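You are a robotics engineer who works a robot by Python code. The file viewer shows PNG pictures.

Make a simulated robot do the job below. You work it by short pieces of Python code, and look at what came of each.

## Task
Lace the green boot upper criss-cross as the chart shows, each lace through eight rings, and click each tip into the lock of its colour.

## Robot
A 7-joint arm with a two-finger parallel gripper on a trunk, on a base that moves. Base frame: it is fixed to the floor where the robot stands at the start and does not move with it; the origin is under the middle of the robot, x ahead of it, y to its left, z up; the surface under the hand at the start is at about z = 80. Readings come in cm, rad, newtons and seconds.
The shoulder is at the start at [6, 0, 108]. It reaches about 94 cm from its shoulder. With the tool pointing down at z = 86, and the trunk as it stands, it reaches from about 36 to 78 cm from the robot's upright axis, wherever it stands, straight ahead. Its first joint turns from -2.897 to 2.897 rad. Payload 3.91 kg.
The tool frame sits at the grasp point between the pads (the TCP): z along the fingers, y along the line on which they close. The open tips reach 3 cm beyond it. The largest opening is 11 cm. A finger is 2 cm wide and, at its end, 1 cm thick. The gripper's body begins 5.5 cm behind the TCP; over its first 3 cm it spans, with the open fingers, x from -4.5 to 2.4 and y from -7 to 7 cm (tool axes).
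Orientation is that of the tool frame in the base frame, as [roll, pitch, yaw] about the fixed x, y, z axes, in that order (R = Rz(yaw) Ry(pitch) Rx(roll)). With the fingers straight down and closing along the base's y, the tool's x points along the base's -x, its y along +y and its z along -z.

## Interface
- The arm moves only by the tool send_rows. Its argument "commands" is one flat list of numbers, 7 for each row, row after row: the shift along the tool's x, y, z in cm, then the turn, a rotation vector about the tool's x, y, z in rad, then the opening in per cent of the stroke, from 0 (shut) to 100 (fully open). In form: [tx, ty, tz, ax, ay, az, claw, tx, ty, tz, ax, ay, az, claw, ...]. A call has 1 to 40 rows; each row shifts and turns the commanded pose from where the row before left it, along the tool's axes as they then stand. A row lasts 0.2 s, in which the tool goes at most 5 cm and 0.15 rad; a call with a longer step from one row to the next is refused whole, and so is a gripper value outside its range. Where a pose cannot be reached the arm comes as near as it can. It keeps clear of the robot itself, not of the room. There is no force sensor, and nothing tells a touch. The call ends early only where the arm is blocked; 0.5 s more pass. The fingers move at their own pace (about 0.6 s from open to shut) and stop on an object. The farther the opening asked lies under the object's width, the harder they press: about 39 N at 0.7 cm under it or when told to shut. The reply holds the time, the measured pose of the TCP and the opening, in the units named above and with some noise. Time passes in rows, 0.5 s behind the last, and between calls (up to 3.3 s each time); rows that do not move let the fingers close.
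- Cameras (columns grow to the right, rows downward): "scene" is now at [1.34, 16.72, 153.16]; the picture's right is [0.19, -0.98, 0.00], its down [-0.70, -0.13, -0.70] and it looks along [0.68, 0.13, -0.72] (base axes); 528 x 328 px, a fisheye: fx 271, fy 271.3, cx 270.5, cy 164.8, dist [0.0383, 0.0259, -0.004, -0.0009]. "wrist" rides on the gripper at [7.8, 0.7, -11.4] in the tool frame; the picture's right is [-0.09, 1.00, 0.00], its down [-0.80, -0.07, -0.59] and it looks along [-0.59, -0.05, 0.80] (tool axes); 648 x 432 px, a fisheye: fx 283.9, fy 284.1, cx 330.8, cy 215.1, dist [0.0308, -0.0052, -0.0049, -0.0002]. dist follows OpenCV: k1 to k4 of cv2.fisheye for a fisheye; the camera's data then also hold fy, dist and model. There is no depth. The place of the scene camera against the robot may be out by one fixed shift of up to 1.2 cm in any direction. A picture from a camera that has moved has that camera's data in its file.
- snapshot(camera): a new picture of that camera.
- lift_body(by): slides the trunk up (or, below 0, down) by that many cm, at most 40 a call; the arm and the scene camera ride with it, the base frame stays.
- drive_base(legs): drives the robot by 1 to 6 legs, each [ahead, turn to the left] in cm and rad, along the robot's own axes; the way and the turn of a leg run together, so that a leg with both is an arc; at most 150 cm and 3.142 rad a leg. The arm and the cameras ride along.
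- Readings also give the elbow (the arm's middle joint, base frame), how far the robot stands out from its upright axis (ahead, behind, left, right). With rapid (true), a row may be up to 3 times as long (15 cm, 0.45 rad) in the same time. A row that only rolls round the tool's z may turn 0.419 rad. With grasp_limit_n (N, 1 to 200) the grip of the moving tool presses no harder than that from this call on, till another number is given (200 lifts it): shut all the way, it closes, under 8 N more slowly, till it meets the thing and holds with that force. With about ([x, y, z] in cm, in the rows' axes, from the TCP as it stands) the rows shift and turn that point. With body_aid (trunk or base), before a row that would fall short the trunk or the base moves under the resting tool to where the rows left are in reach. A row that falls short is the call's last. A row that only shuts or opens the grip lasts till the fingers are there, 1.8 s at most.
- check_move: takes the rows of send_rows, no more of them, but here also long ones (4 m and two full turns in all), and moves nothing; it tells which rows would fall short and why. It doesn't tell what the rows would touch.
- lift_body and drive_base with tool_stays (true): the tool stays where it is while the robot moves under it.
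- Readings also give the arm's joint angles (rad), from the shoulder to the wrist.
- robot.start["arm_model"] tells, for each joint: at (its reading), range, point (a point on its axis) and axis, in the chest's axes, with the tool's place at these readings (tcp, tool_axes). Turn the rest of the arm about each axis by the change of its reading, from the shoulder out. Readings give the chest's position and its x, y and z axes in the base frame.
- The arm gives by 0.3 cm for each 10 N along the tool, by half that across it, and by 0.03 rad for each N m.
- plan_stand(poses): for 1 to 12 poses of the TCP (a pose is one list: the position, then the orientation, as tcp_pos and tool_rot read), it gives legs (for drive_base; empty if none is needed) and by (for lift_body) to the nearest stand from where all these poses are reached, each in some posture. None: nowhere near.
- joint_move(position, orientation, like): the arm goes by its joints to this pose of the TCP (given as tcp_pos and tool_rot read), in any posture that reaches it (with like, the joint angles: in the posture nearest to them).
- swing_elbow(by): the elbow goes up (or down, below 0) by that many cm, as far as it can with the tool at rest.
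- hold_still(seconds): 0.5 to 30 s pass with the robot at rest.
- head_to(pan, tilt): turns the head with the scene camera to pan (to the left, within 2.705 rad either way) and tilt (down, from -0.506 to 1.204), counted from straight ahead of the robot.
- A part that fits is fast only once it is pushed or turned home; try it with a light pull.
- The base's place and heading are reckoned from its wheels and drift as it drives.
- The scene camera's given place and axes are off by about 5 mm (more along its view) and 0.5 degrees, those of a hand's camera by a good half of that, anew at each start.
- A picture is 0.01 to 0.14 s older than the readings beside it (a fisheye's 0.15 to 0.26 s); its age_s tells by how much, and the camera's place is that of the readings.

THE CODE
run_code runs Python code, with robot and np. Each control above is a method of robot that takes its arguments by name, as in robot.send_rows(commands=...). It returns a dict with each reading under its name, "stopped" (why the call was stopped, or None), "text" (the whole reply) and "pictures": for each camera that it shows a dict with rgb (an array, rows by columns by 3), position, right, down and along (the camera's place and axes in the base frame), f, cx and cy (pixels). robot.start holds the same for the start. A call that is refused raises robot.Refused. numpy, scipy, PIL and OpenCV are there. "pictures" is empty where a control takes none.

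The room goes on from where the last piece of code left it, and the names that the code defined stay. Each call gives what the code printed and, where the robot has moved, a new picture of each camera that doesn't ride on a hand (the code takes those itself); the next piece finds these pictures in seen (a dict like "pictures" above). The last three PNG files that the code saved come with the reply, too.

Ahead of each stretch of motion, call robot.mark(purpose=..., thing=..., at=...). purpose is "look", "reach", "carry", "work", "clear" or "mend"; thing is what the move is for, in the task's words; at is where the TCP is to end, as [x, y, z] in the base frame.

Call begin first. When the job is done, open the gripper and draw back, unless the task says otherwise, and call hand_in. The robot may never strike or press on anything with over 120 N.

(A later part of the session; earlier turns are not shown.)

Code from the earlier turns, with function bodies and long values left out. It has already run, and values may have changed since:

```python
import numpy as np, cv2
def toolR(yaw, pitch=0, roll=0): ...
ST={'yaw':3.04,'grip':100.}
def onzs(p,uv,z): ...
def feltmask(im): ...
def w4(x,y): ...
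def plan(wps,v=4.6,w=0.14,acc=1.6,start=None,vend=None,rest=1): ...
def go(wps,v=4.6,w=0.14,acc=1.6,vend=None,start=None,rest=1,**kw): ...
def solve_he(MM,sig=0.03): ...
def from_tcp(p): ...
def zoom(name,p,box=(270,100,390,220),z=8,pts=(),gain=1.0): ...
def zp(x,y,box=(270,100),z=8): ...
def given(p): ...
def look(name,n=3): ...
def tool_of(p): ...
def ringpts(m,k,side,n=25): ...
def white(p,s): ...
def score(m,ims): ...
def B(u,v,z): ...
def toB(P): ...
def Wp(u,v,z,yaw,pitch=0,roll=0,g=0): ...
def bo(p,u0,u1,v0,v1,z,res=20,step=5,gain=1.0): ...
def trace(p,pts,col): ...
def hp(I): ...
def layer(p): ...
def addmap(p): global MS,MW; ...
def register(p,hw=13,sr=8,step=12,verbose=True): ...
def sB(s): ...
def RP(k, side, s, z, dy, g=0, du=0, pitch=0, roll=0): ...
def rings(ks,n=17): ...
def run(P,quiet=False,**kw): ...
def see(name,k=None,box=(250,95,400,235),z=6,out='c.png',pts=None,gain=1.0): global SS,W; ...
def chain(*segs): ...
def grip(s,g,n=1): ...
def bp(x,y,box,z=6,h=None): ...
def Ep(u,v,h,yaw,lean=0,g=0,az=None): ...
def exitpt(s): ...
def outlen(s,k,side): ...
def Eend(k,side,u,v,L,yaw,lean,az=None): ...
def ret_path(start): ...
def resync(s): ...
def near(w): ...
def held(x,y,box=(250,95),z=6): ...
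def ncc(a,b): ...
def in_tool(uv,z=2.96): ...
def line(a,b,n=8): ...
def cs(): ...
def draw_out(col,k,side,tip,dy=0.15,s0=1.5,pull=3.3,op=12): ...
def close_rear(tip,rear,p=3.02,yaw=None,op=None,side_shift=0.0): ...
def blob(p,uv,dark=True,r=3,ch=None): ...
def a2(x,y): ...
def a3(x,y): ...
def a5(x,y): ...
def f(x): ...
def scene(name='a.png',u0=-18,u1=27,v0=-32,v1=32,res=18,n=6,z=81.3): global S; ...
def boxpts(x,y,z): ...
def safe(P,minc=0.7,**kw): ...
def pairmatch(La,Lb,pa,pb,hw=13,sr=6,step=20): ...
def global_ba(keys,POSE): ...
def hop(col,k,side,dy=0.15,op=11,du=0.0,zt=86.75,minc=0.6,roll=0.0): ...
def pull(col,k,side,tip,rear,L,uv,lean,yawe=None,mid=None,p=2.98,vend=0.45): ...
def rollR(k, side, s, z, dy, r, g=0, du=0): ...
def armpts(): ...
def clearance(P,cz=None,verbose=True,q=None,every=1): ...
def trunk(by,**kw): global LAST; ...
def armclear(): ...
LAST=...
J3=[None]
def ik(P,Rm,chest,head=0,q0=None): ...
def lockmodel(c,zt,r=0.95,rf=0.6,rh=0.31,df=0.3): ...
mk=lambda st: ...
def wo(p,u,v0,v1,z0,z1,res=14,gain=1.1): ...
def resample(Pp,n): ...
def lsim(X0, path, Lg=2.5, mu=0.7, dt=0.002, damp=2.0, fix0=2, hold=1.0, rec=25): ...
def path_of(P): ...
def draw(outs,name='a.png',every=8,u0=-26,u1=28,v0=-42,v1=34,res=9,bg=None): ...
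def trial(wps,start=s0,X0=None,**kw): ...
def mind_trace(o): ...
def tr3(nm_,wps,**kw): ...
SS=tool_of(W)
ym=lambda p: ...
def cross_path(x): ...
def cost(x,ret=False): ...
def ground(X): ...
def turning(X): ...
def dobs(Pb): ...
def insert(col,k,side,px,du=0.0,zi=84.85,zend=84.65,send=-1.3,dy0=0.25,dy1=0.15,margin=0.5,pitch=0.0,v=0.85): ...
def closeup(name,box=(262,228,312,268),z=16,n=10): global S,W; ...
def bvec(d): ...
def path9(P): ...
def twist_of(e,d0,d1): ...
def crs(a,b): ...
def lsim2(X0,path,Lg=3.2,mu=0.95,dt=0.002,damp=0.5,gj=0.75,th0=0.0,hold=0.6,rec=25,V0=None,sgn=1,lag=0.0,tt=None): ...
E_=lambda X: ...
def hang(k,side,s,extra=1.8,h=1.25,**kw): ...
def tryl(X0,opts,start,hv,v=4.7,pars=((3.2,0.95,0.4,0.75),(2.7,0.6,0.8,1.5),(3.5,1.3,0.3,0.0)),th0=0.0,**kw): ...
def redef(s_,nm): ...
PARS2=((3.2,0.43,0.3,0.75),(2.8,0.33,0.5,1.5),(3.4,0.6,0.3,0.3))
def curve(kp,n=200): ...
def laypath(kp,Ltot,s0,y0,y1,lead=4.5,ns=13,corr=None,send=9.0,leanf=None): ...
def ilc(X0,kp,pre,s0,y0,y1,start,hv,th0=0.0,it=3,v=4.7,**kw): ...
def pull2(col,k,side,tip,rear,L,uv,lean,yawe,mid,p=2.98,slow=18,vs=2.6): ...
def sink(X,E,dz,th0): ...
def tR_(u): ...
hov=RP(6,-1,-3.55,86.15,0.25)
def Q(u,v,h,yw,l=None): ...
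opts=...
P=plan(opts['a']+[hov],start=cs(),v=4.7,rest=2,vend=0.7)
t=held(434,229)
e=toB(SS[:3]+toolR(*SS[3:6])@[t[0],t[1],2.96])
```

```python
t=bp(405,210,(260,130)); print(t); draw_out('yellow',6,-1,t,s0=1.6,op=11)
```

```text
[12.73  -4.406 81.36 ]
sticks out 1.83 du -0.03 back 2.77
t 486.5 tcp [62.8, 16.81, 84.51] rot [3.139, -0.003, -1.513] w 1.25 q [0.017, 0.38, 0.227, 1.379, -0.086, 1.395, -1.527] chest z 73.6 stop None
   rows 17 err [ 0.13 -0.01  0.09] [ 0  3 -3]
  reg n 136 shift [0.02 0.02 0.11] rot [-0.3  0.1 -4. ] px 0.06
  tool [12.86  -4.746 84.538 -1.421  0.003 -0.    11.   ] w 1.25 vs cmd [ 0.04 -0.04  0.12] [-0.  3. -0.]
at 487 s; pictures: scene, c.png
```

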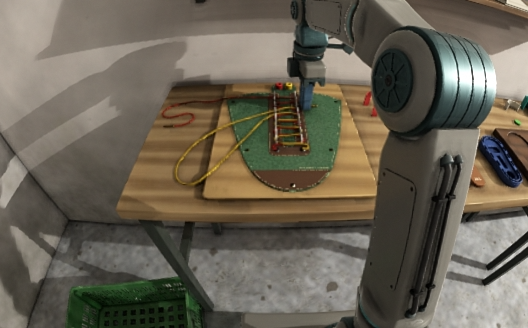

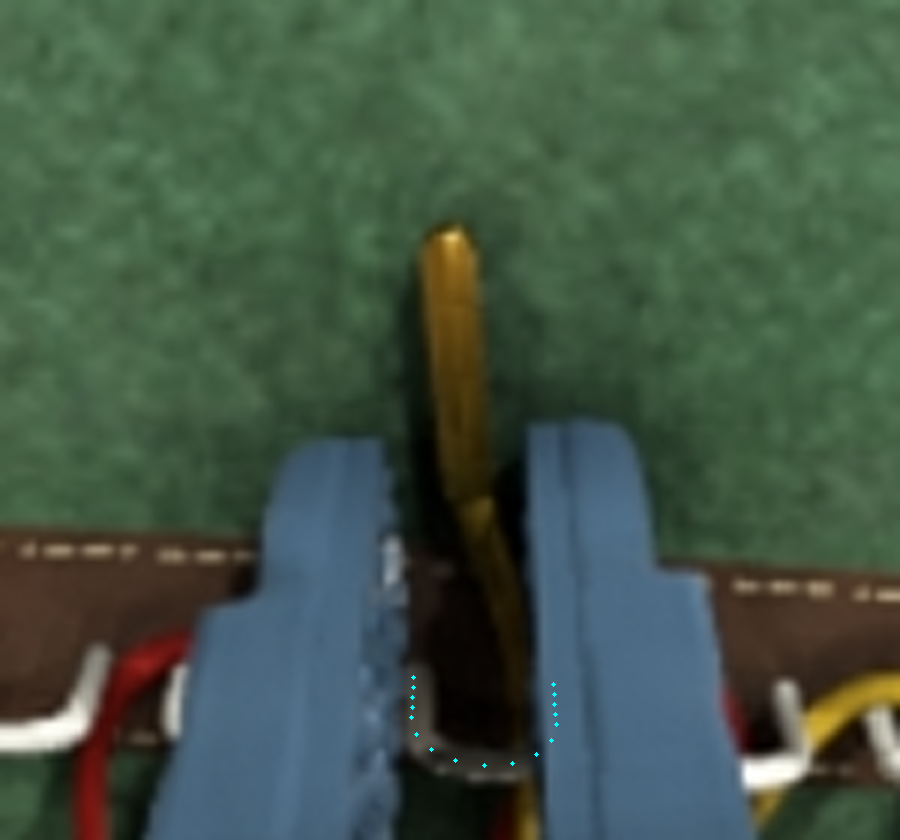

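```python
tip=bp(449,224,(250,95)); rear=bp(473,500,(250,95)); print(tip,rear,np.linalg.norm(tip-rear))
J3[0]=0.1
for uv,l in [((-11,-16),1.1),((-11,-16),1.0),((-12,-20),1.0),((-13,-14),1.0),((-13,-14),0.9),((-14,-20),0.9),((-9,-14),1.2)]:
    E=Eend(6,-1,uv[0],uv[1],61.7,-1.75,l); q,e,pts=ik(E[:3],toolR(*E[3:6]),np.array([4.5,15.42,73.6]),-0.105,np.array([0.2,-0.2,0.0,1.2,0,0.9,-1.5])); print(uv,l,q.round(2),round(e,2),toB(pts[3]).round(1))
E=Eend(6,-1,-11,-16,61.7,-1.75,1.1)
X1=hang(6,-1,E,extra=1.8); print(np.linalg.norm(np.diff(X1,axis=0),axis=1).sum())
X2,TH2,E2=sink(X1,E,5,4.3); print(toB(exitpt(E2)))
hov=RP(7,1,-3.55,86.15,0.25); hov[3]-=2*np.pi
tr=[Q(5.5,-20,10.5,-4.2,0.35),Q(9.8,-12.5,3.1,-4.7,0.12),Q(13.2,-5.3,2.15,-4.92,0)]
opts={'a':[Q(-8,-15,41,-2.2,0.9),Q(-7,-22,32,-2.7,0.72),Q(-3,-27,25,-3.2,0.6),Q(2.5,-26,18,-3.7,0.48)]+tr,
      'b':[Q(-9,-14,41,-2.2,0.9),Q(-8,-21,32,-2.7,0.72),Q(-4,-26,25,-3.2,0.6),Q(2,-25.5,18,-3.7,0.48)]+tr}
tryl(X2,opts,E2,hov,pars=PARS2,th0=TH2)
```

```text
[13.142 -7.732 81.36 ] [12.747 -4.864 81.36 ] 2.895013302417045
(-11, -16) 1.1 [ 0.38 -0.    0.11  0.21  0.12  1.81 -1.58] 1.52 [-35.4 -12.6 111.6]
(-11, -16) 1.0 [ 0.37  0.01  0.12  0.21  0.1   1.87 -1.58] 3.36 [-35.1 -12.6 111.6]
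(-12, -20) 1.0 [ 0.5   0.01  0.11  0.21  0.09  1.89 -1.72] 2.14 [-35.1 -13.2 111.6]
(-13, -14) 1.0 [ 0.38 -0.02  0.11  0.21  0.17  1.91 -1.52] 2.77 [-36.1 -12.3 111.7]
(-13, -14) 0.9 [ 0.33 -0.01  0.11  0.21  0.13  1.97 -1.52] 4.55 [-35.7 -12.3 111.6]
(-14, -20) 0.9 [ 0.55  0.    0.11  0.21  0.11  1.99 -1.75] 2.95 [-35.6 -13.2 111.6]
(-9, -14) 1.2 [ 0.28  0.01  0.1   0.21  0.1   1.71 -1.5 ] 0.78 [-34.9 -12.3 111.6]
66.5617444963716
[-11.    -16.    132.803]
a 32 [(0.92, 2.3, -6.3), (0.92, 3.0, -6.3), (0.92, 2.0, -6.4)]
b 32 [(0.92, 2.5, -6.4), (0.92, 3.0, -6.3), (0.92, 2.4, -6.4)]
at 487 s; pictures: a.png
```

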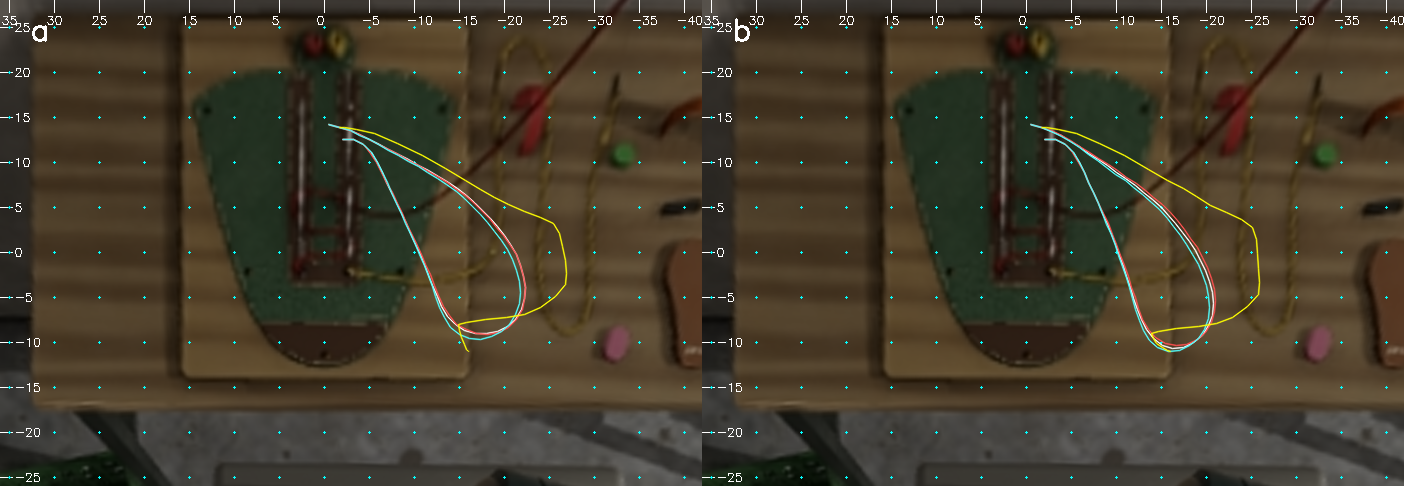

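```python
for uv,l in [((-14,-20),1.15),((-16,-20),1.1),((-15,-22),1.1),((-13,-18),1.25),((-17,-22),1.0)]:
    E=Eend(6,-1,uv[0],uv[1],61.7,-1.75,l); q,e,pts=ik(E[:3],toolR(*E[3:6]),np.array([4.5,15.42,73.6]),-0.105,np.array([0.2,-0.2,0.0,1.2,0,0.9,-1.5])); print(uv,l,q.round(2),round(e,2),toB(pts[3]).round(1))
E=Eend(6,-1,-15,-21,61.7,-1.75,1.12)
X1=hang(6,-1,E,extra=1.8); X2,TH2,E2=sink(X1,E,5,4.3); print(toB(exitpt(E2)))
opts={'a':[Q(-9,-17,39,-2.2,0.9),Q(-7,-21,31,-2.7,0.72),Q(-3,-27,24.5,-3.2,0.6),Q(2.5,-26,18,-3.7,0.48)]+tr,
      'b':[Q(-10,-18,39,-2.2,0.9),Q(-7,-23,31,-2.7,0.72),Q(-2,-27,24,-3.2,0.6),Q(3,-25.5,17.5,-3.7,0.48)]+tr}
tryl(X2,opts,E2,hov,pars=PARS2,th0=TH2)
```

```text
(-14, -20) 1.15 [ 0.91 -0.25  0.09  0.65  0.47  1.62 -1.89] 0.0 [-42.1  -6.8 111.4]
(-16, -20) 1.1 [ 1.12 -0.27  0.09  0.66  0.63  1.72 -1.98] 0.0 [-41.4  -5.5 111.2]
(-15, -22) 1.1 [ 0.96 -0.25  0.09  0.66  0.43  1.66 -1.97] 0.0 [-41.8  -6.7 111.4]
(-13, -18) 1.25 [ 0.95 -0.32  0.09  0.78  0.61  1.49 -1.89] 0.0 [-43.4  -4.6 110.9]
(-17, -22) 1.0 [ 0.99 -0.19  0.09  0.54  0.41  1.82 -1.98] 0.0 [-40.6  -8.3 111.6]
[-15.    -21.    129.428]
a 32 [(0.92, 2.6, -6.2), (0.92, 3.1, -6.2), (0.92, 2.5, -6.3)]
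b 32 [(0.92, 2.4, -6.3), (0.92, 3.0, -6.2), (0.92, 2.2, -6.3)]
at 487 s; pictures: a.png
```

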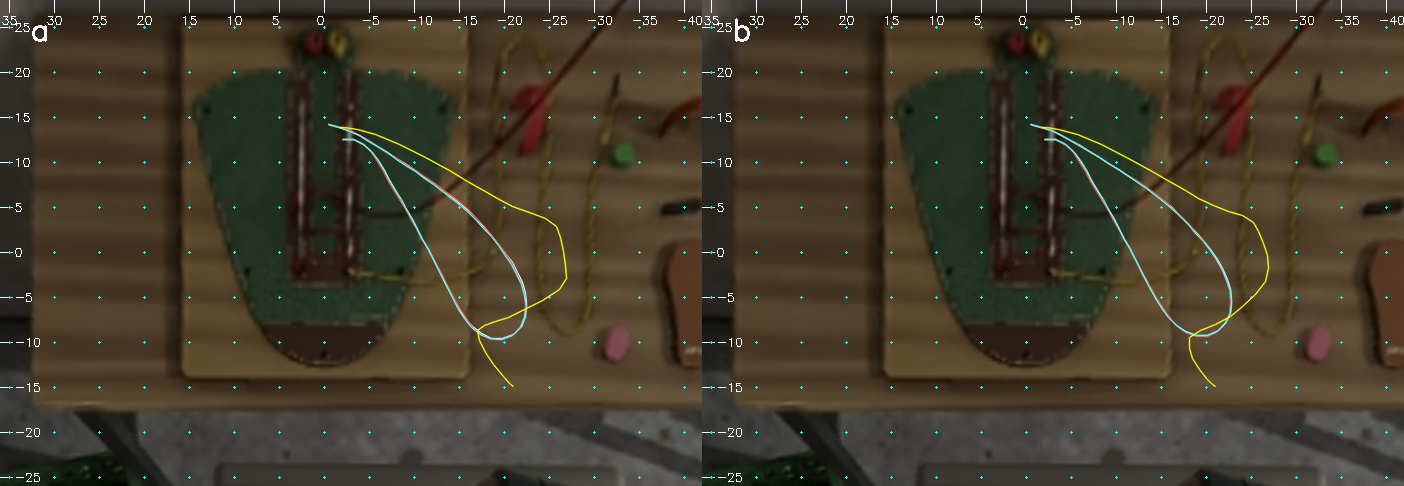

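```python
y0=-1.42
P=pull2('yellow',6,-1,tip,rear,61.7,(-14.5,-22),1.08,-1.75,[Ep(12.0,-7.5,0.8,y0),Ep(6.3,-11.5,3.3,y0-0.04,0.1),Ep(-3,-16,20,-1.58,0.5)]); print(len(P)); J3[0]=LAST['joint angles'][2]
if safe(P): closeup('y6e',(255,95,325,160),13); armclear()
```

```text
grip at [12.736 -4.78  84.31  -1.434  0.     0.    11.   ]
32
every row is in reach
  clearance (2.41, 7, 'hand', 2.48, 'arm', 2.41, 'ikerr', 0.0, [12.3, -8.0, 84.8]) table 10.0
t 494.4 tcp [31.25, 2.6, 135.98] rot [-2.075, -0.204, -1.957] w 0.42 q [-0.712, -0.223, -0.312, 0.553, -0.742, 1.772, -1.604] chest z 73.57 stop None
   rows 31 err [0.02 0.11 0.07] [ 3  5 -3]
  elbow [-42.2 -15.6 111.4] upper arm to table 16.0 wrist [-33.8 -14.6 145.6]
at 495 s; pictures: scene, a.png, b.png
```

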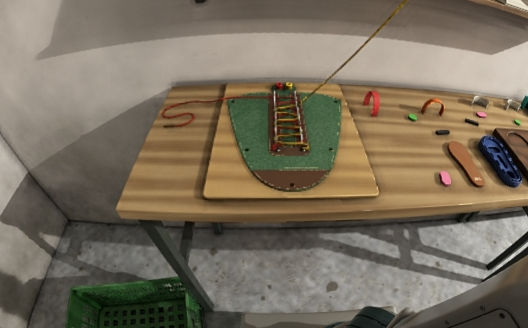

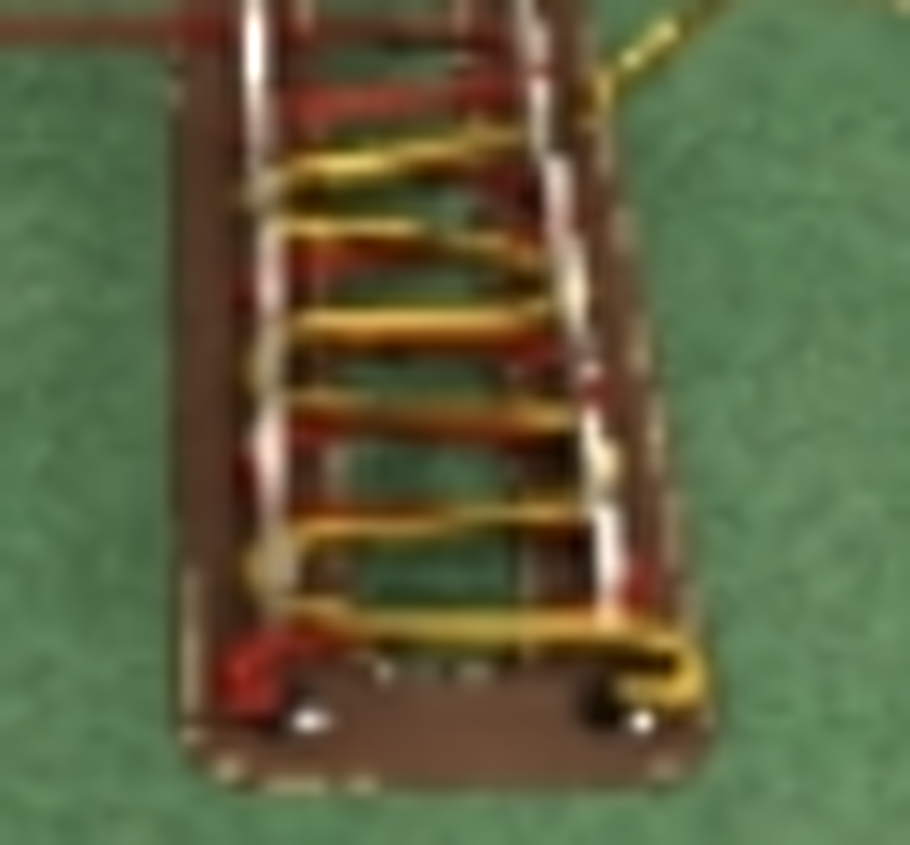

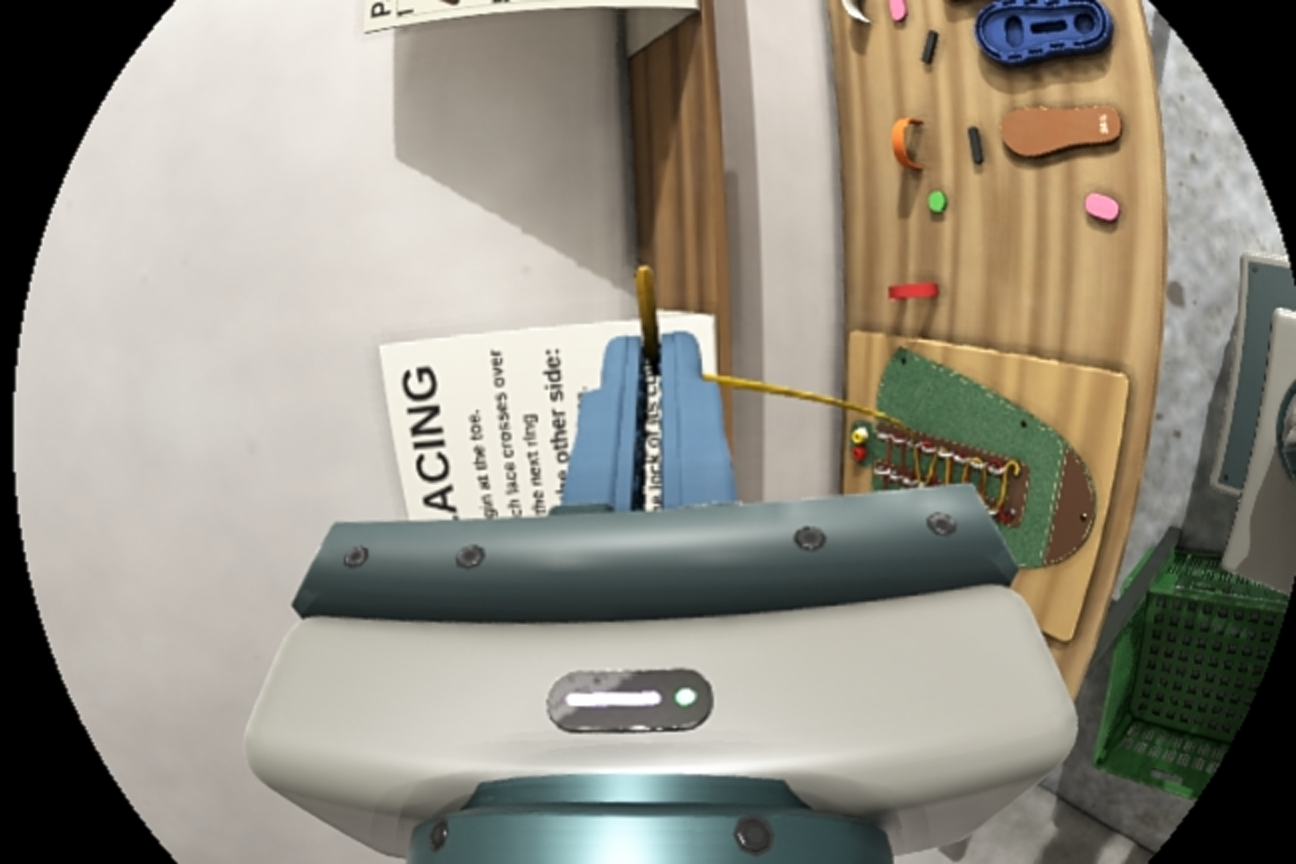

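```python
robot.mark(purpose='carry',thing='yellow lace tip to the seventh left ring',at=list(hov[:3]))
ok=trunk(-4.0); print(ok)
if ok:
    P=plan(opts['a']+[hov],start=cs(),v=4.7,rest=2,vend=0.7); print(len(P))
    for j in (0.2,-0.3): J3[0]=j; clearance(P)
    J3[0]=0.0
    if safe(P,0.75):
        ST['yaw']+=2*np.pi; see('y7a',7); scene('a.png',-22,27,-36,34,16); armclear()
```

```text
t 496.3 tcp [31.33, 2.53, 131.97] rot [-2.074, -0.203, -1.957] w 0.42 q [-0.735, -0.223, -0.318, 0.548, -0.759, 1.777, -1.602] chest z 69.67 stop None
True
34
  clearance (0.89, 27, 'hand', 0.89, 'arm', 0.89, 'ikerr', 0.0, [12.5, -6.6, 86.4]) table 7.1
  clearance (0.89, 27, 'hand', 0.89, 'arm', 0.89, 'ikerr', 0.0, [12.5, -6.6, 86.4]) table 7.4
every row is in reach
  clearance (0.89, 27, 'hand', 0.89, 'arm', 0.89, 'ikerr', 0.0, [12.5, -6.6, 86.4]) table 7.3
t 504.0 tcp [64.35, 20.68, 86.16] rot [-3.141, 0.001, 1.231] w 0.42 q [-0.522, 0.468, -0.51, 1.126, 0.222, 1.599, 1.869] chest z 69.63 stop None
   rows 33 err [0.03 0.13 0.01] [ 2 -1  1]
  reg n 126 shift [-0.06  0.18  0.09] rot [-0.5 -1.3 -0.1] px 0.13
  tool [14.087 -0.559 86.138  1.324 -0.001 -0.     0.   ] w 0.42 vs cmd [-0.03  0.28 -0.01] [ 3. -1. -0.]
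  elbow [-20.7  -3.4 102.1] upper arm to table 7.4 wrist [ 14.1  -0.7 106.7]
at 504 s; pictures: scene, c.png, a.png
```

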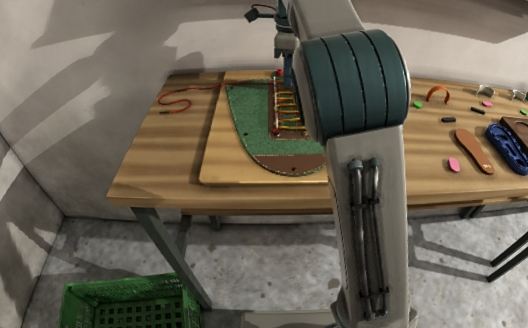

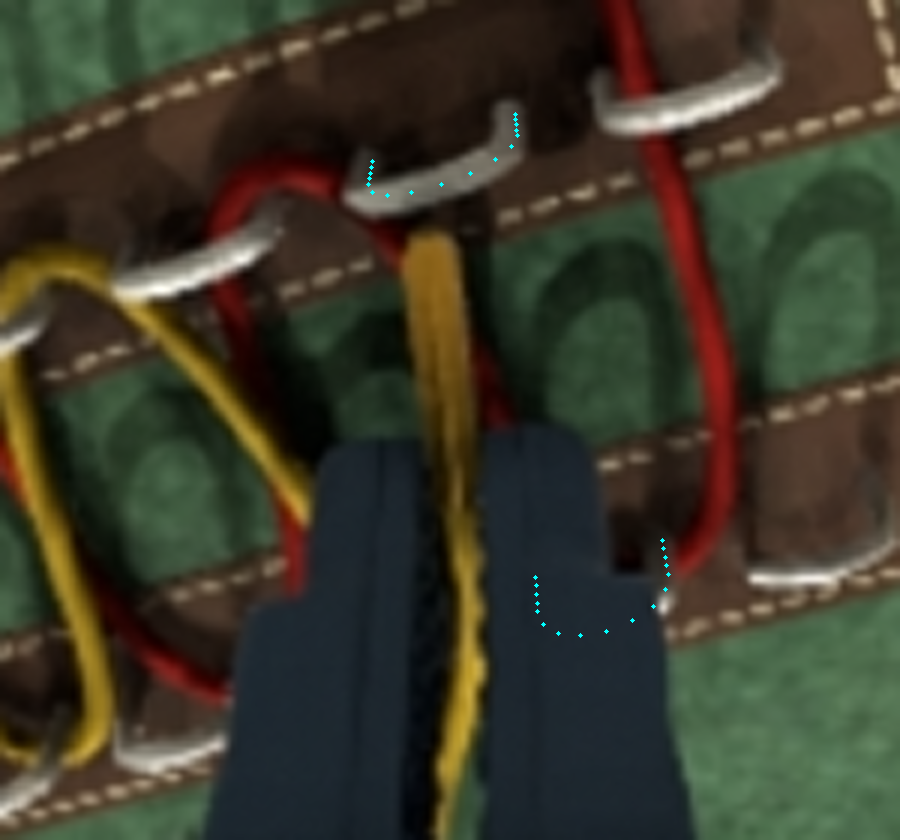

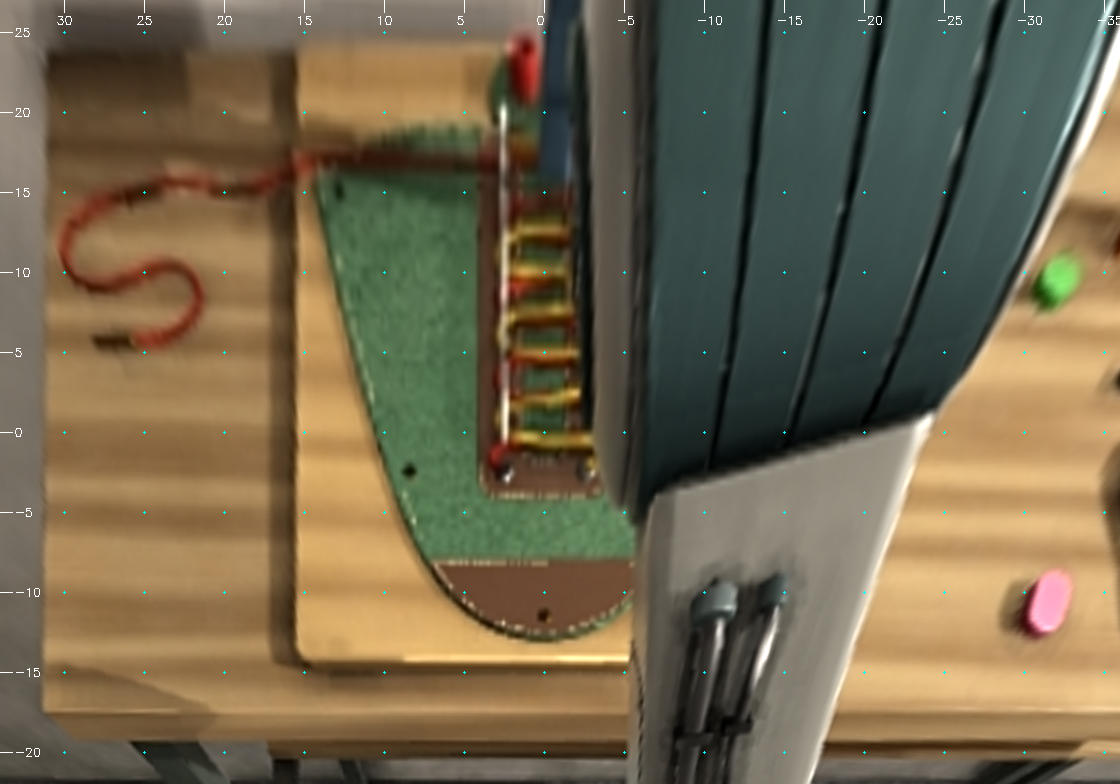

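```python
J3[0]=LAST['joint angles'][2]
t=held(431,231); insert('yellow',7,1,t[0],zi=84.9,zend=84.65)
e=toB(SS[:3]+toolR(*SS[3:6])@[t[0],t[1],2.96]); print('tip end',e)
```

```text
held tip [3.016 0.01  2.96 ]
  clearance (1.02, 0, 'hand', 1.11, 'arm', 1.02, 'ikerr', 0.0, [14.1, -0.6, 86.1]) table 6.8
t 505.5 tcp [65.14, 22.29, 84.7] rot [-3.14, 0.002, 1.322] w 0.42 q [-0.531, 0.496, -0.482, 1.122, 0.22, 1.574, 1.813] chest z 69.63 stop None
   rows 7 err [-0.06 -0.34  0.05] [-7 -2  2]
  reg n 131 shift [-0.06  0.09  0.09] rot [-0.6 -0.3 -1. ] px 0.12
  tool [14.764  1.182 84.676  1.414 -0.003  0.001  0.   ] w 0.42 vs cmd [-0.04 -0.13  0.03] [-7. -3.  1.]
tip end [15.24   4.151 81.707]
at 506 s; pictures: scene, c.png
```

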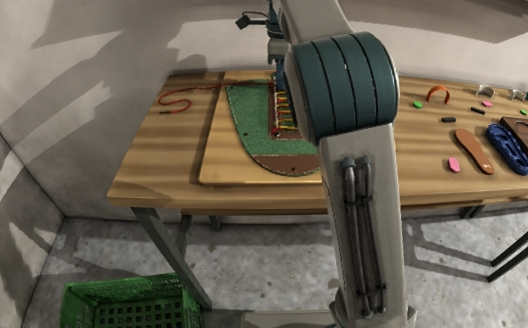

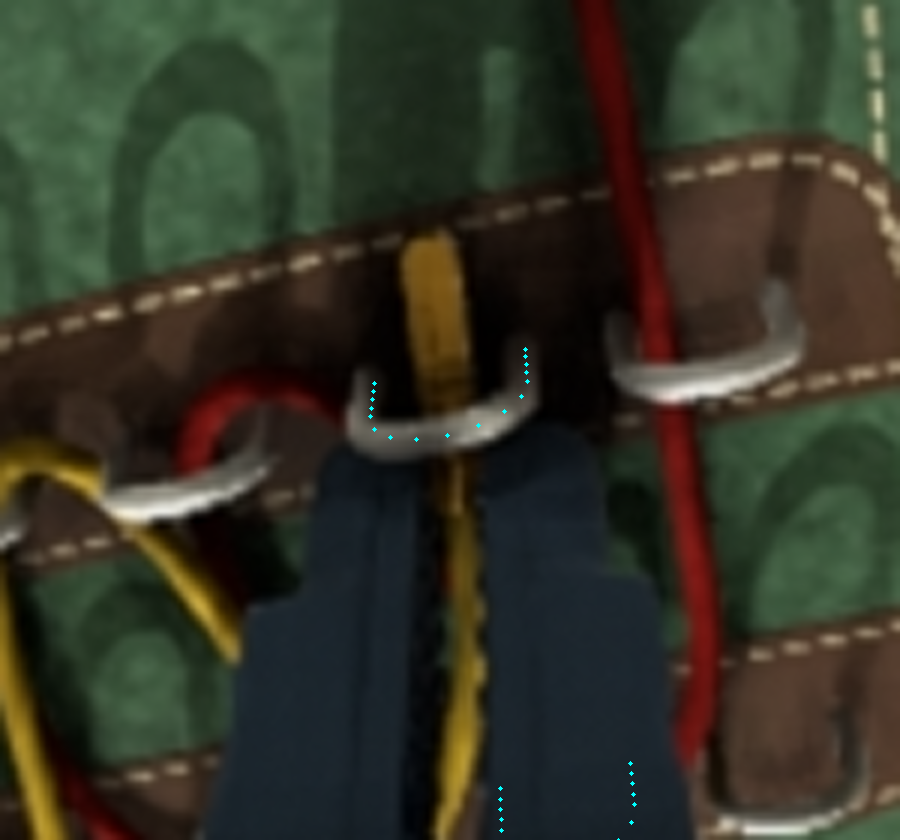

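```python
hop('yellow',7,1,dy=0.06,zt=86.2)
```

```text
clearance (0.97, 3, 'hand', 1.05, 'arm', 0.97, 'ikerr', 0.0, [15.0, 2.3, 86.2]) table 6.2
t 507.7 tcp [65.86, 24.99, 86.06] rot [-3.139, 0.005, 1.414] w 1.44 q [-0.536, 0.534, -0.452, 1.014, 0.222, 1.639, 1.775] chest z 69.63 stop None
   rows 9 err [ 0.11 -0.43  0.06] [-5 -5  3]
  reg n 137 shift [-0.06  0.2   0.08] rot [-0.2  0.3 -3. ] px 0.12
  tool [15.134  3.953 85.995  1.506 -0.002  0.003 13.   ] w 1.44 vs cmd [ 0.04 -0.19 -0.01] [-4. -2.  3.]
at 508 s; pictures: scene, c.png
```

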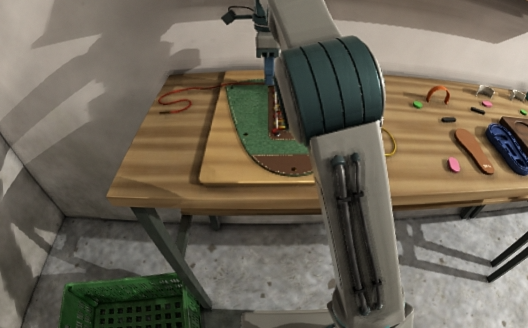

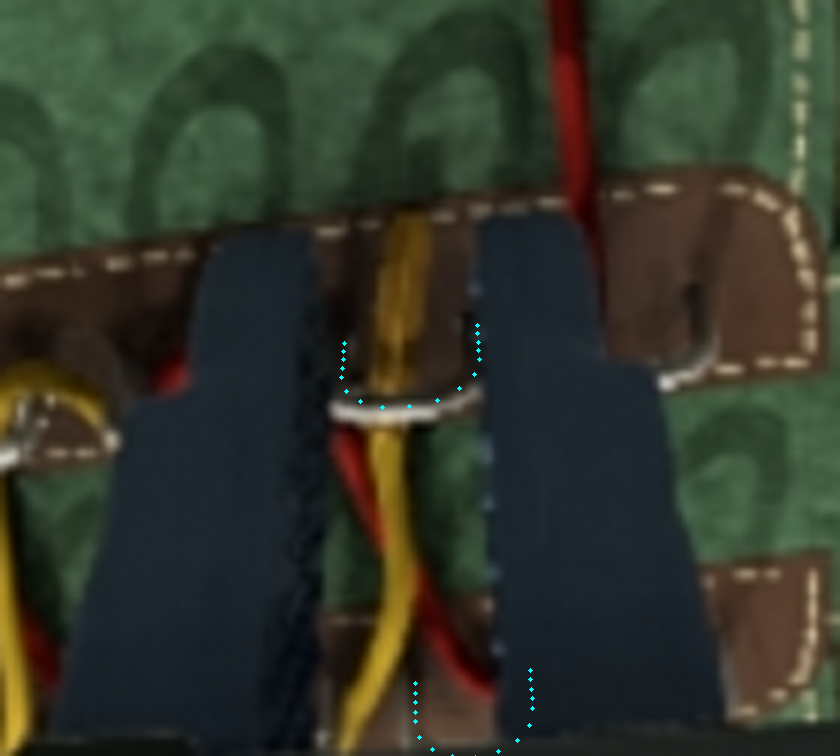

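```python
t=bp(411,213,(260,130)); print(t); draw_out('yellow',7,1,t,dy=0.03,s0=1.6,op=11)
```

```text
[15.251  4.15  81.36 ]
sticks out 1.55 du 0.14 back 3.05
t 512.0 tcp [65.83, 25.88, 84.39] rot [3.14, -0.002, 1.447] w 1.25 q [-0.55, 0.527, -0.438, 1.072, 0.216, 1.585, 1.759] chest z 69.63 stop None
   rows 18 err [ 0.07 -0.05 -0.03] [-2  2 -2]
  reg n 125 shift [-0.02  0.28  0.11] rot [ 0.6 -0.3 -0.7] px 0.1
  tool [15.067  4.758 84.449  1.538  0.001 -0.001 11.   ] w 1.25 vs cmd [0.01 0.11 0.03] [-3.  1. -1.]
at 512 s; pictures: scene, c.png
```

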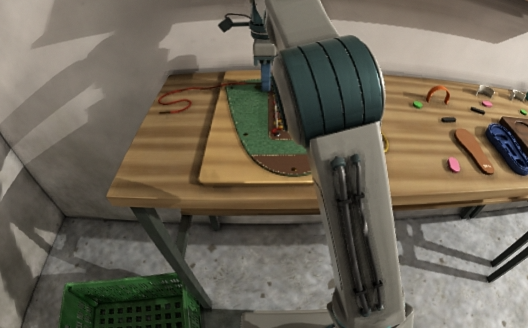

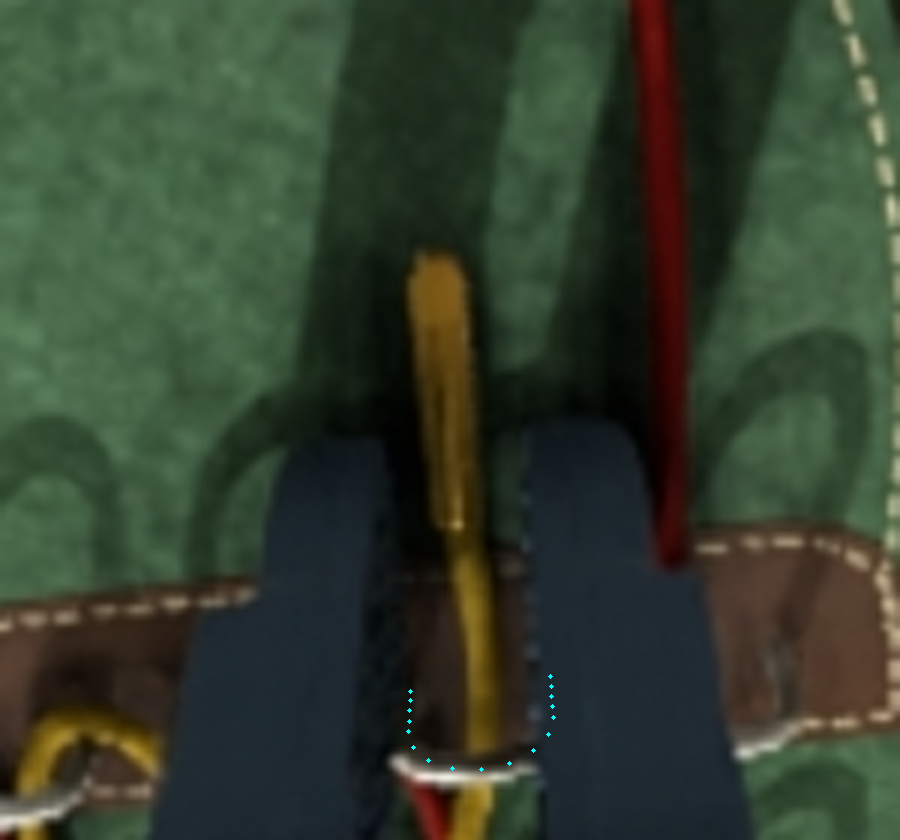

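```python
tip=bp(438,252,(250,95)); rear=bp(458,528,(250,95)); print(tip,rear,np.linalg.norm(tip-rear))
J3[0]=-0.2
for uv,l in [((-8,16),1.0),((-9,18),0.95),((-10,14),0.95),((-10,20),0.9)]:
    E=Eend(7,1,uv[0],uv[1],54.9,1.8,l); q,e,pts=ik(E[:3],toolR(*E[3:6]),np.array([4.5,15.42,69.6]),-0.105,np.array([-0.6,0.0,-0.2,1.0,0,1.4,2.0])); print(uv,l,q.round(2),round(e,2),toB(pts[3]).round(1),toB(exitpt(E)).round(1))
E=Eend(7,1,-10,15,54.9,1.8,1.0)
X1=hang(7,1,E,extra=2.0); print(np.linalg.norm(np.diff(X1,axis=0),axis=1).sum())
hov=RP(8,-1,-3.55,86.15,0.25); hov[3]+=2*np.pi
tl=[Q(6,19,8.5,4.25,0.32),Q(11.5,12.3,2.6,4.72,0.1),Q(15.6,5.3,2.1,4.92,0)]
opts={'a':[Q(-6,12,35,2.25,0.85),Q(-5,17,27,2.75,0.7),Q(-2.5,23,21,3.25,0.57),Q(2,23.5,15,3.75,0.45)]+tl,
      'b':[Q(-5,11,34,2.25,0.85),Q(-4,16,26,2.75,0.7),Q(-2,22,20,3.25,0.57),Q(2.5,23,14.5,3.75,0.45)]+tl}
tryl(X1,opts,E,hov,pars=PARS2,th0=-1.8)
```

```text
[15.207  7.515 81.36 ] [15.02   4.599 81.36 ] 2.922723899329729
(-8, 16) 1.0 [-0.84  0.19 -0.17  0.21  0.08  1.69  2.07] 3.03 [-31.2  -4.1 106.2] [ -8.   16.  130.4]
(-9, 18) 0.95 [-0.88  0.2  -0.16  0.21  0.08  1.72  2.12] 3.28 [-31.2  -3.3 106.1] [ -9.   18.  129.3]
(-10, 14) 0.95 [-0.84  0.16 -0.17  0.21  0.07  1.77  2.07] 2.94 [-32.   -4.8 106.5] [-10.   14.  129.9]
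(-10, 20) 0.9 [-0.92  0.22 -0.16  0.21  0.09  1.75  2.17] 3.45 [-31.1  -2.4 105.8] [-10.  20. 128.]
59.896749367393355
a 31 [(-0.92, 1.5, 6.3), (-0.92, 1.8, 6.3), (-0.92, 1.5, 6.3)]
b 32 [(-0.92, 1.0, 6.2), (-0.92, 1.4, 6.2), (-0.92, 1.1, 6.2)]
at 512 s; pictures: a.png
```

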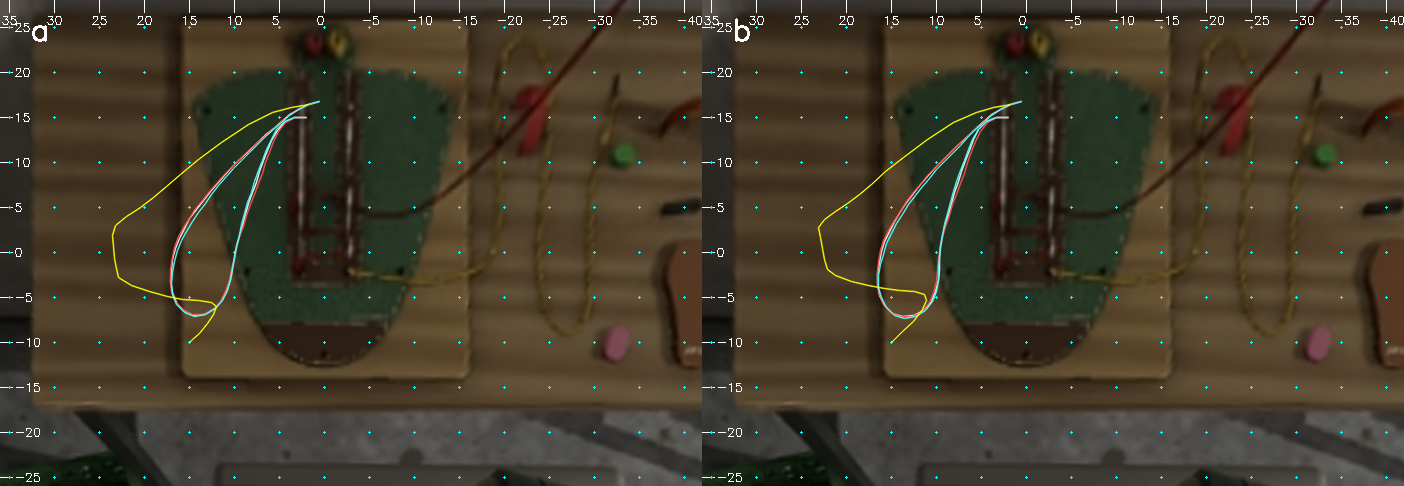

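```python
y0=1.54
E=Eend(7,1,-13,21,54.9,1.8,1.1); q,e,pts=ik(E[:3],toolR(*E[3:6]),np.array([4.5,15.42,69.6]),-0.105,np.array([-0.6,0.0,-0.2,1.0,0,1.4,2.0])); print(q.round(2),round(e,2))
P=pull2('yellow',7,1,tip,rear,54.9,(-13,21),1.1,1.8,[Ep(14.0,7.5,0.8,y0),Ep(7,12,2.9,y0+0.03,0.1),Ep(-3,16.5,19,1.65,0.52)]); print(len(P)); J3[0]=LAST['joint angles'][2]
if safe(P): closeup('y7e',(255,80,330,155),12); armclear()
```

```text
[-1.18 -0.06 -0.2   0.76 -0.07  1.34  2.28] 0.0
grip at [15.016  4.541 84.31   1.507  0.    -0.    11.   ]
30
every row is in reach
  clearance (1.9, 8, 'hand', 1.9, 'arm', 1.9, 'ikerr', 0.0, [11.7, 10.6, 85.6]) table 6.3
t 518.2 tcp [37.06, 43.34, 127.63] rot [2.149, -0.583, 2.032] w 0.44 q [-1.117, -0.07, -0.15, 0.77, -0.054, 1.344, 2.265] chest z 69.69 stop None
   rows 29 err [-0.08 -0.25 -0.08] [ 0 -2  3]
  elbow [-38.1 -10.8 107.9] upper arm to table 15.6 wrist [-26.5   5.1 137. ]
at 519 s; pictures: scene, a.png, b.png
```

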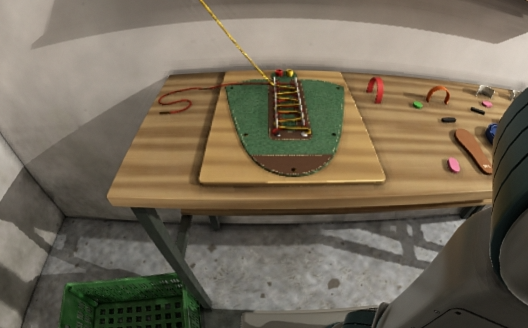

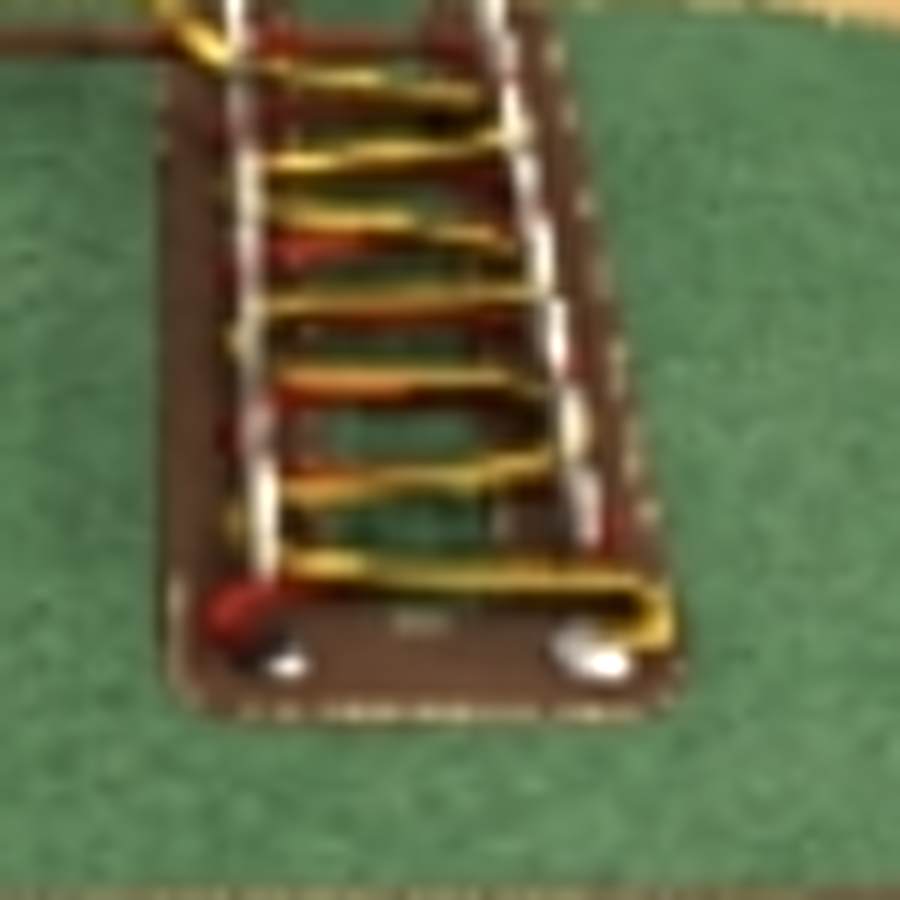

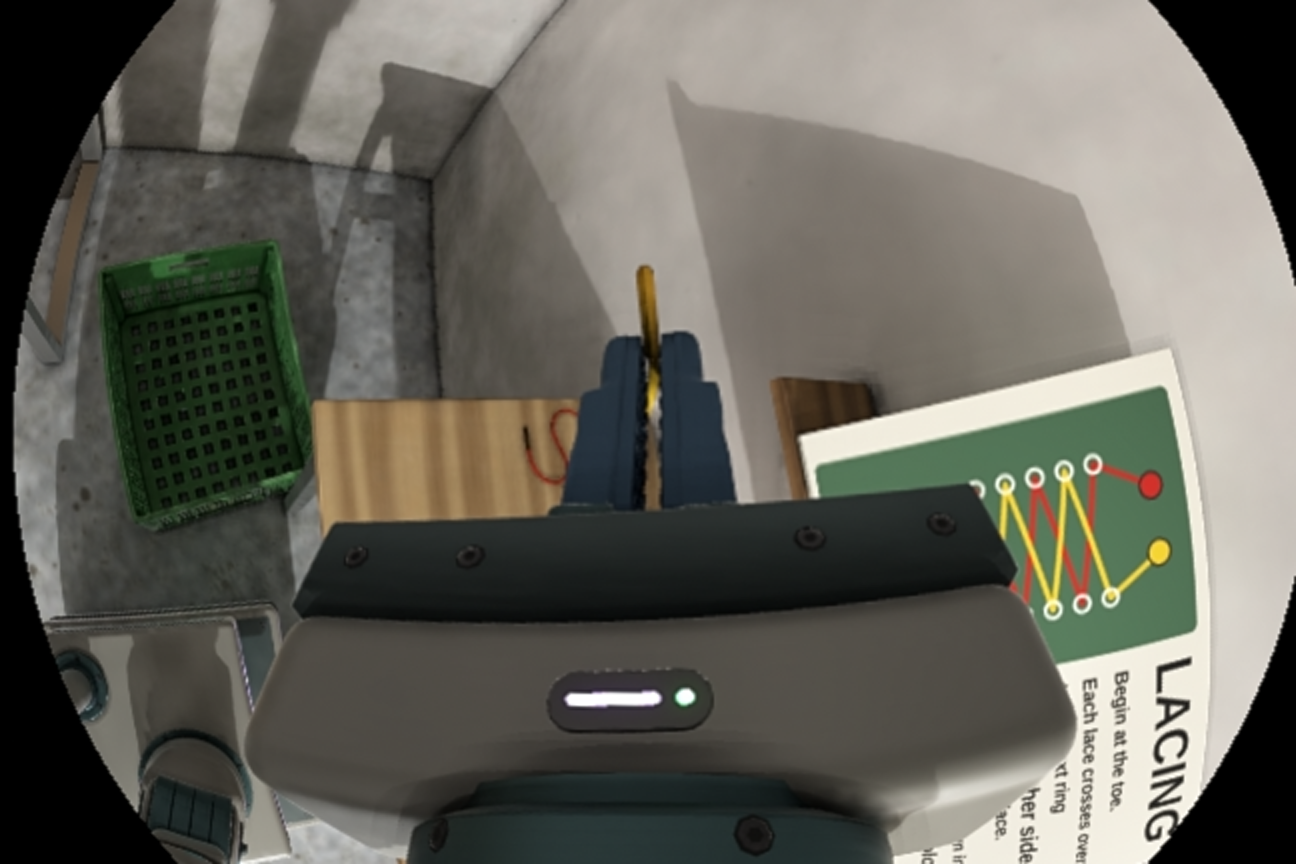

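```python
X1=hang(7,1,cs(),extra=2.0); print(np.linalg.norm(np.diff(X1,axis=0),axis=1).sum())
tl=[Q(6.5,19,8.3,4.25,0.32),Q(12,12.3,2.6,4.72,0.1),Q(15.8,5.3,2.1,4.92,0)]
opts={'a':[Q(-5,15,34,2.25,0.88),Q(-3,17,26,2.75,0.7),Q(-1,23,20,3.25,0.57),Q(2.5,23.5,14.5,3.75,0.45)]+tl,
      'b':[Q(-7,18,33,2.25,0.88),Q(-4,22,26,2.75,0.7),Q(-1,25,20,3.25,0.57),Q(2.5,23.5,14.5,3.75,0.45)]+tl}
tryl(X1,opts,cs(),hov,pars=PARS2,th0=-1.8)
for k_ in opts:
    P=plan(opts[k_]+[hov],start=cs(),v=4.7,rest=2,vend=0.7)
    for j in (0.2,-0.3): J3[0]=j; clearance(P)
```

```text
59.89530163041084
a 32 [(-0.92, -0.3, 6.4), (-0.92, -0.3, 6.4), (-0.92, -0.3, 6.4)]
b 32 [(-0.92, -0.2, 6.4), (-0.92, 0.4, 6.3), (-0.92, -0.3, 6.4)]
  clearance (0.88, 26, 'hand', 0.88, 'arm', 0.88, 'ikerr', 0.0, [13.4, 9.2, 86.4]) table 4.9
  clearance (0.88, 26, 'hand', 0.88, 'arm', 0.88, 'ikerr', 0.0, [13.4, 9.2, 86.4]) table 5.4
  clearance (0.88, 26, 'hand', 0.96, 'arm', 0.88, 'ikerr', 0.0, [15.0, 6.8, 86.3]) table 4.9
  clearance (0.89, 26, 'hand', 0.96, 'arm', 0.89, 'ikerr', 0.0, [15.0, 6.8, 86.3]) table 5.4
at 519 s; pictures: a.png
```

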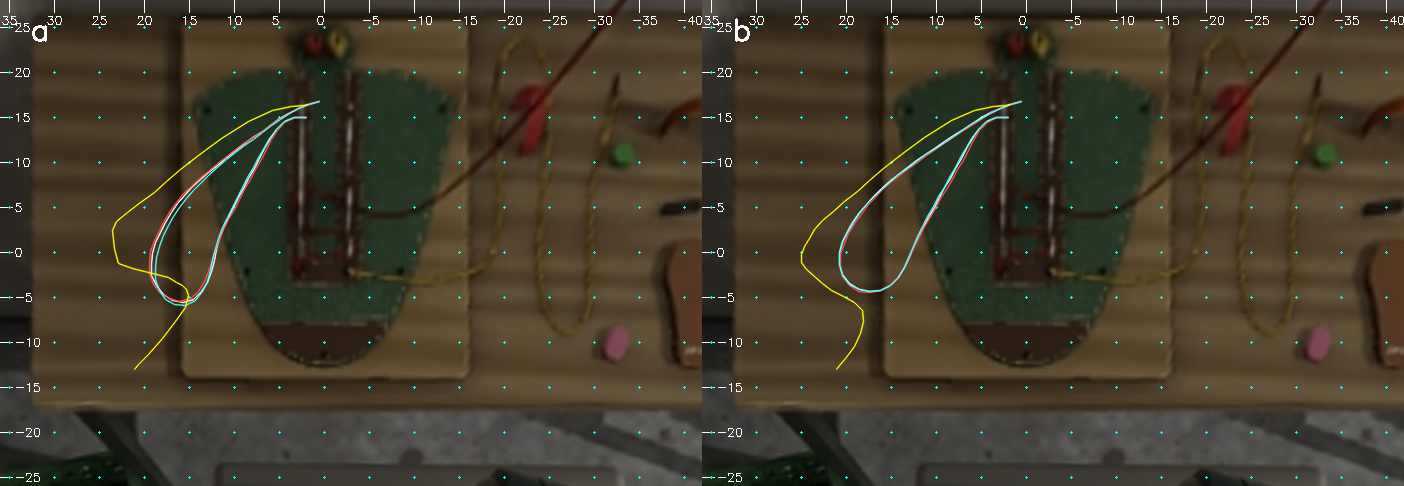

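```python
w_=[Q(-8,19.5,33,2.25,0.88),Q(-4.5,21.5,26,2.75,0.7),Q(-1.5,23.3,20,3.25,0.57),Q(1.5,22,14.5,3.75,0.45),Q(5.5,17.5,8.3,4.25,0.32),Q(11.5,11.5,2.55,4.72,0.1),Q(15.8,5.3,2.1,4.92,0)]
P=plan(w_+[hov],start=cs(),v=4.7,rest=2,vend=0.7); o,m,th=lsim2(X1,path9(P),mu=0.43,damp=0.3,th0=-1.8,hold=0.3); print(m,turning(o[-1])); J3[0]=-0.1
robot.mark(purpose='carry',thing='yellow lace tip to the eighth right ring',at=list(hov[:3]))
if turning(o[-1])==-0.92 and safe(P,0.8):
    ST['yaw']-=2*np.pi; see('y8a',8); scene('a.png',-22,27,-36,34,16); armclear()
```

```text
{'strap': 21.9, 'green': 33.3, 'pink': 40.5, 'red': 1.6} -0.92
every row is in reach
  clearance (0.88, 26, 'hand', 0.96, 'arm', 0.88, 'ikerr', 0.0, [14.8, 6.7, 86.3]) table 5.3
t 525.1 tcp [67.09, 21.78, 86.04] rot [-3.14, 0.0, -1.415] w 0.44 q [-0.41, 0.545, -0.34, 0.979, 0.173, 1.641, -1.703] chest z 69.68 stop None
   rows 32 err [ 0.12 -0.21 -0.11] [-2  0  2]
  reg n 137 shift [-0.07 -0.   -0.07] rot [ 0.4 -0.7 -1.9] px 0.07
  tool [16.69   0.633 85.986 -1.324  0.001  0.002  0.   ] w 0.44 vs cmd [ 0.07 -0.21 -0.16] [-3.  1.  2.]
  elbow [-17.6  -3.9 100.3] upper arm to table 5.4 wrist [ 16.7   0.7 106.5]
at 525 s; pictures: scene, c.png, a.png
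```

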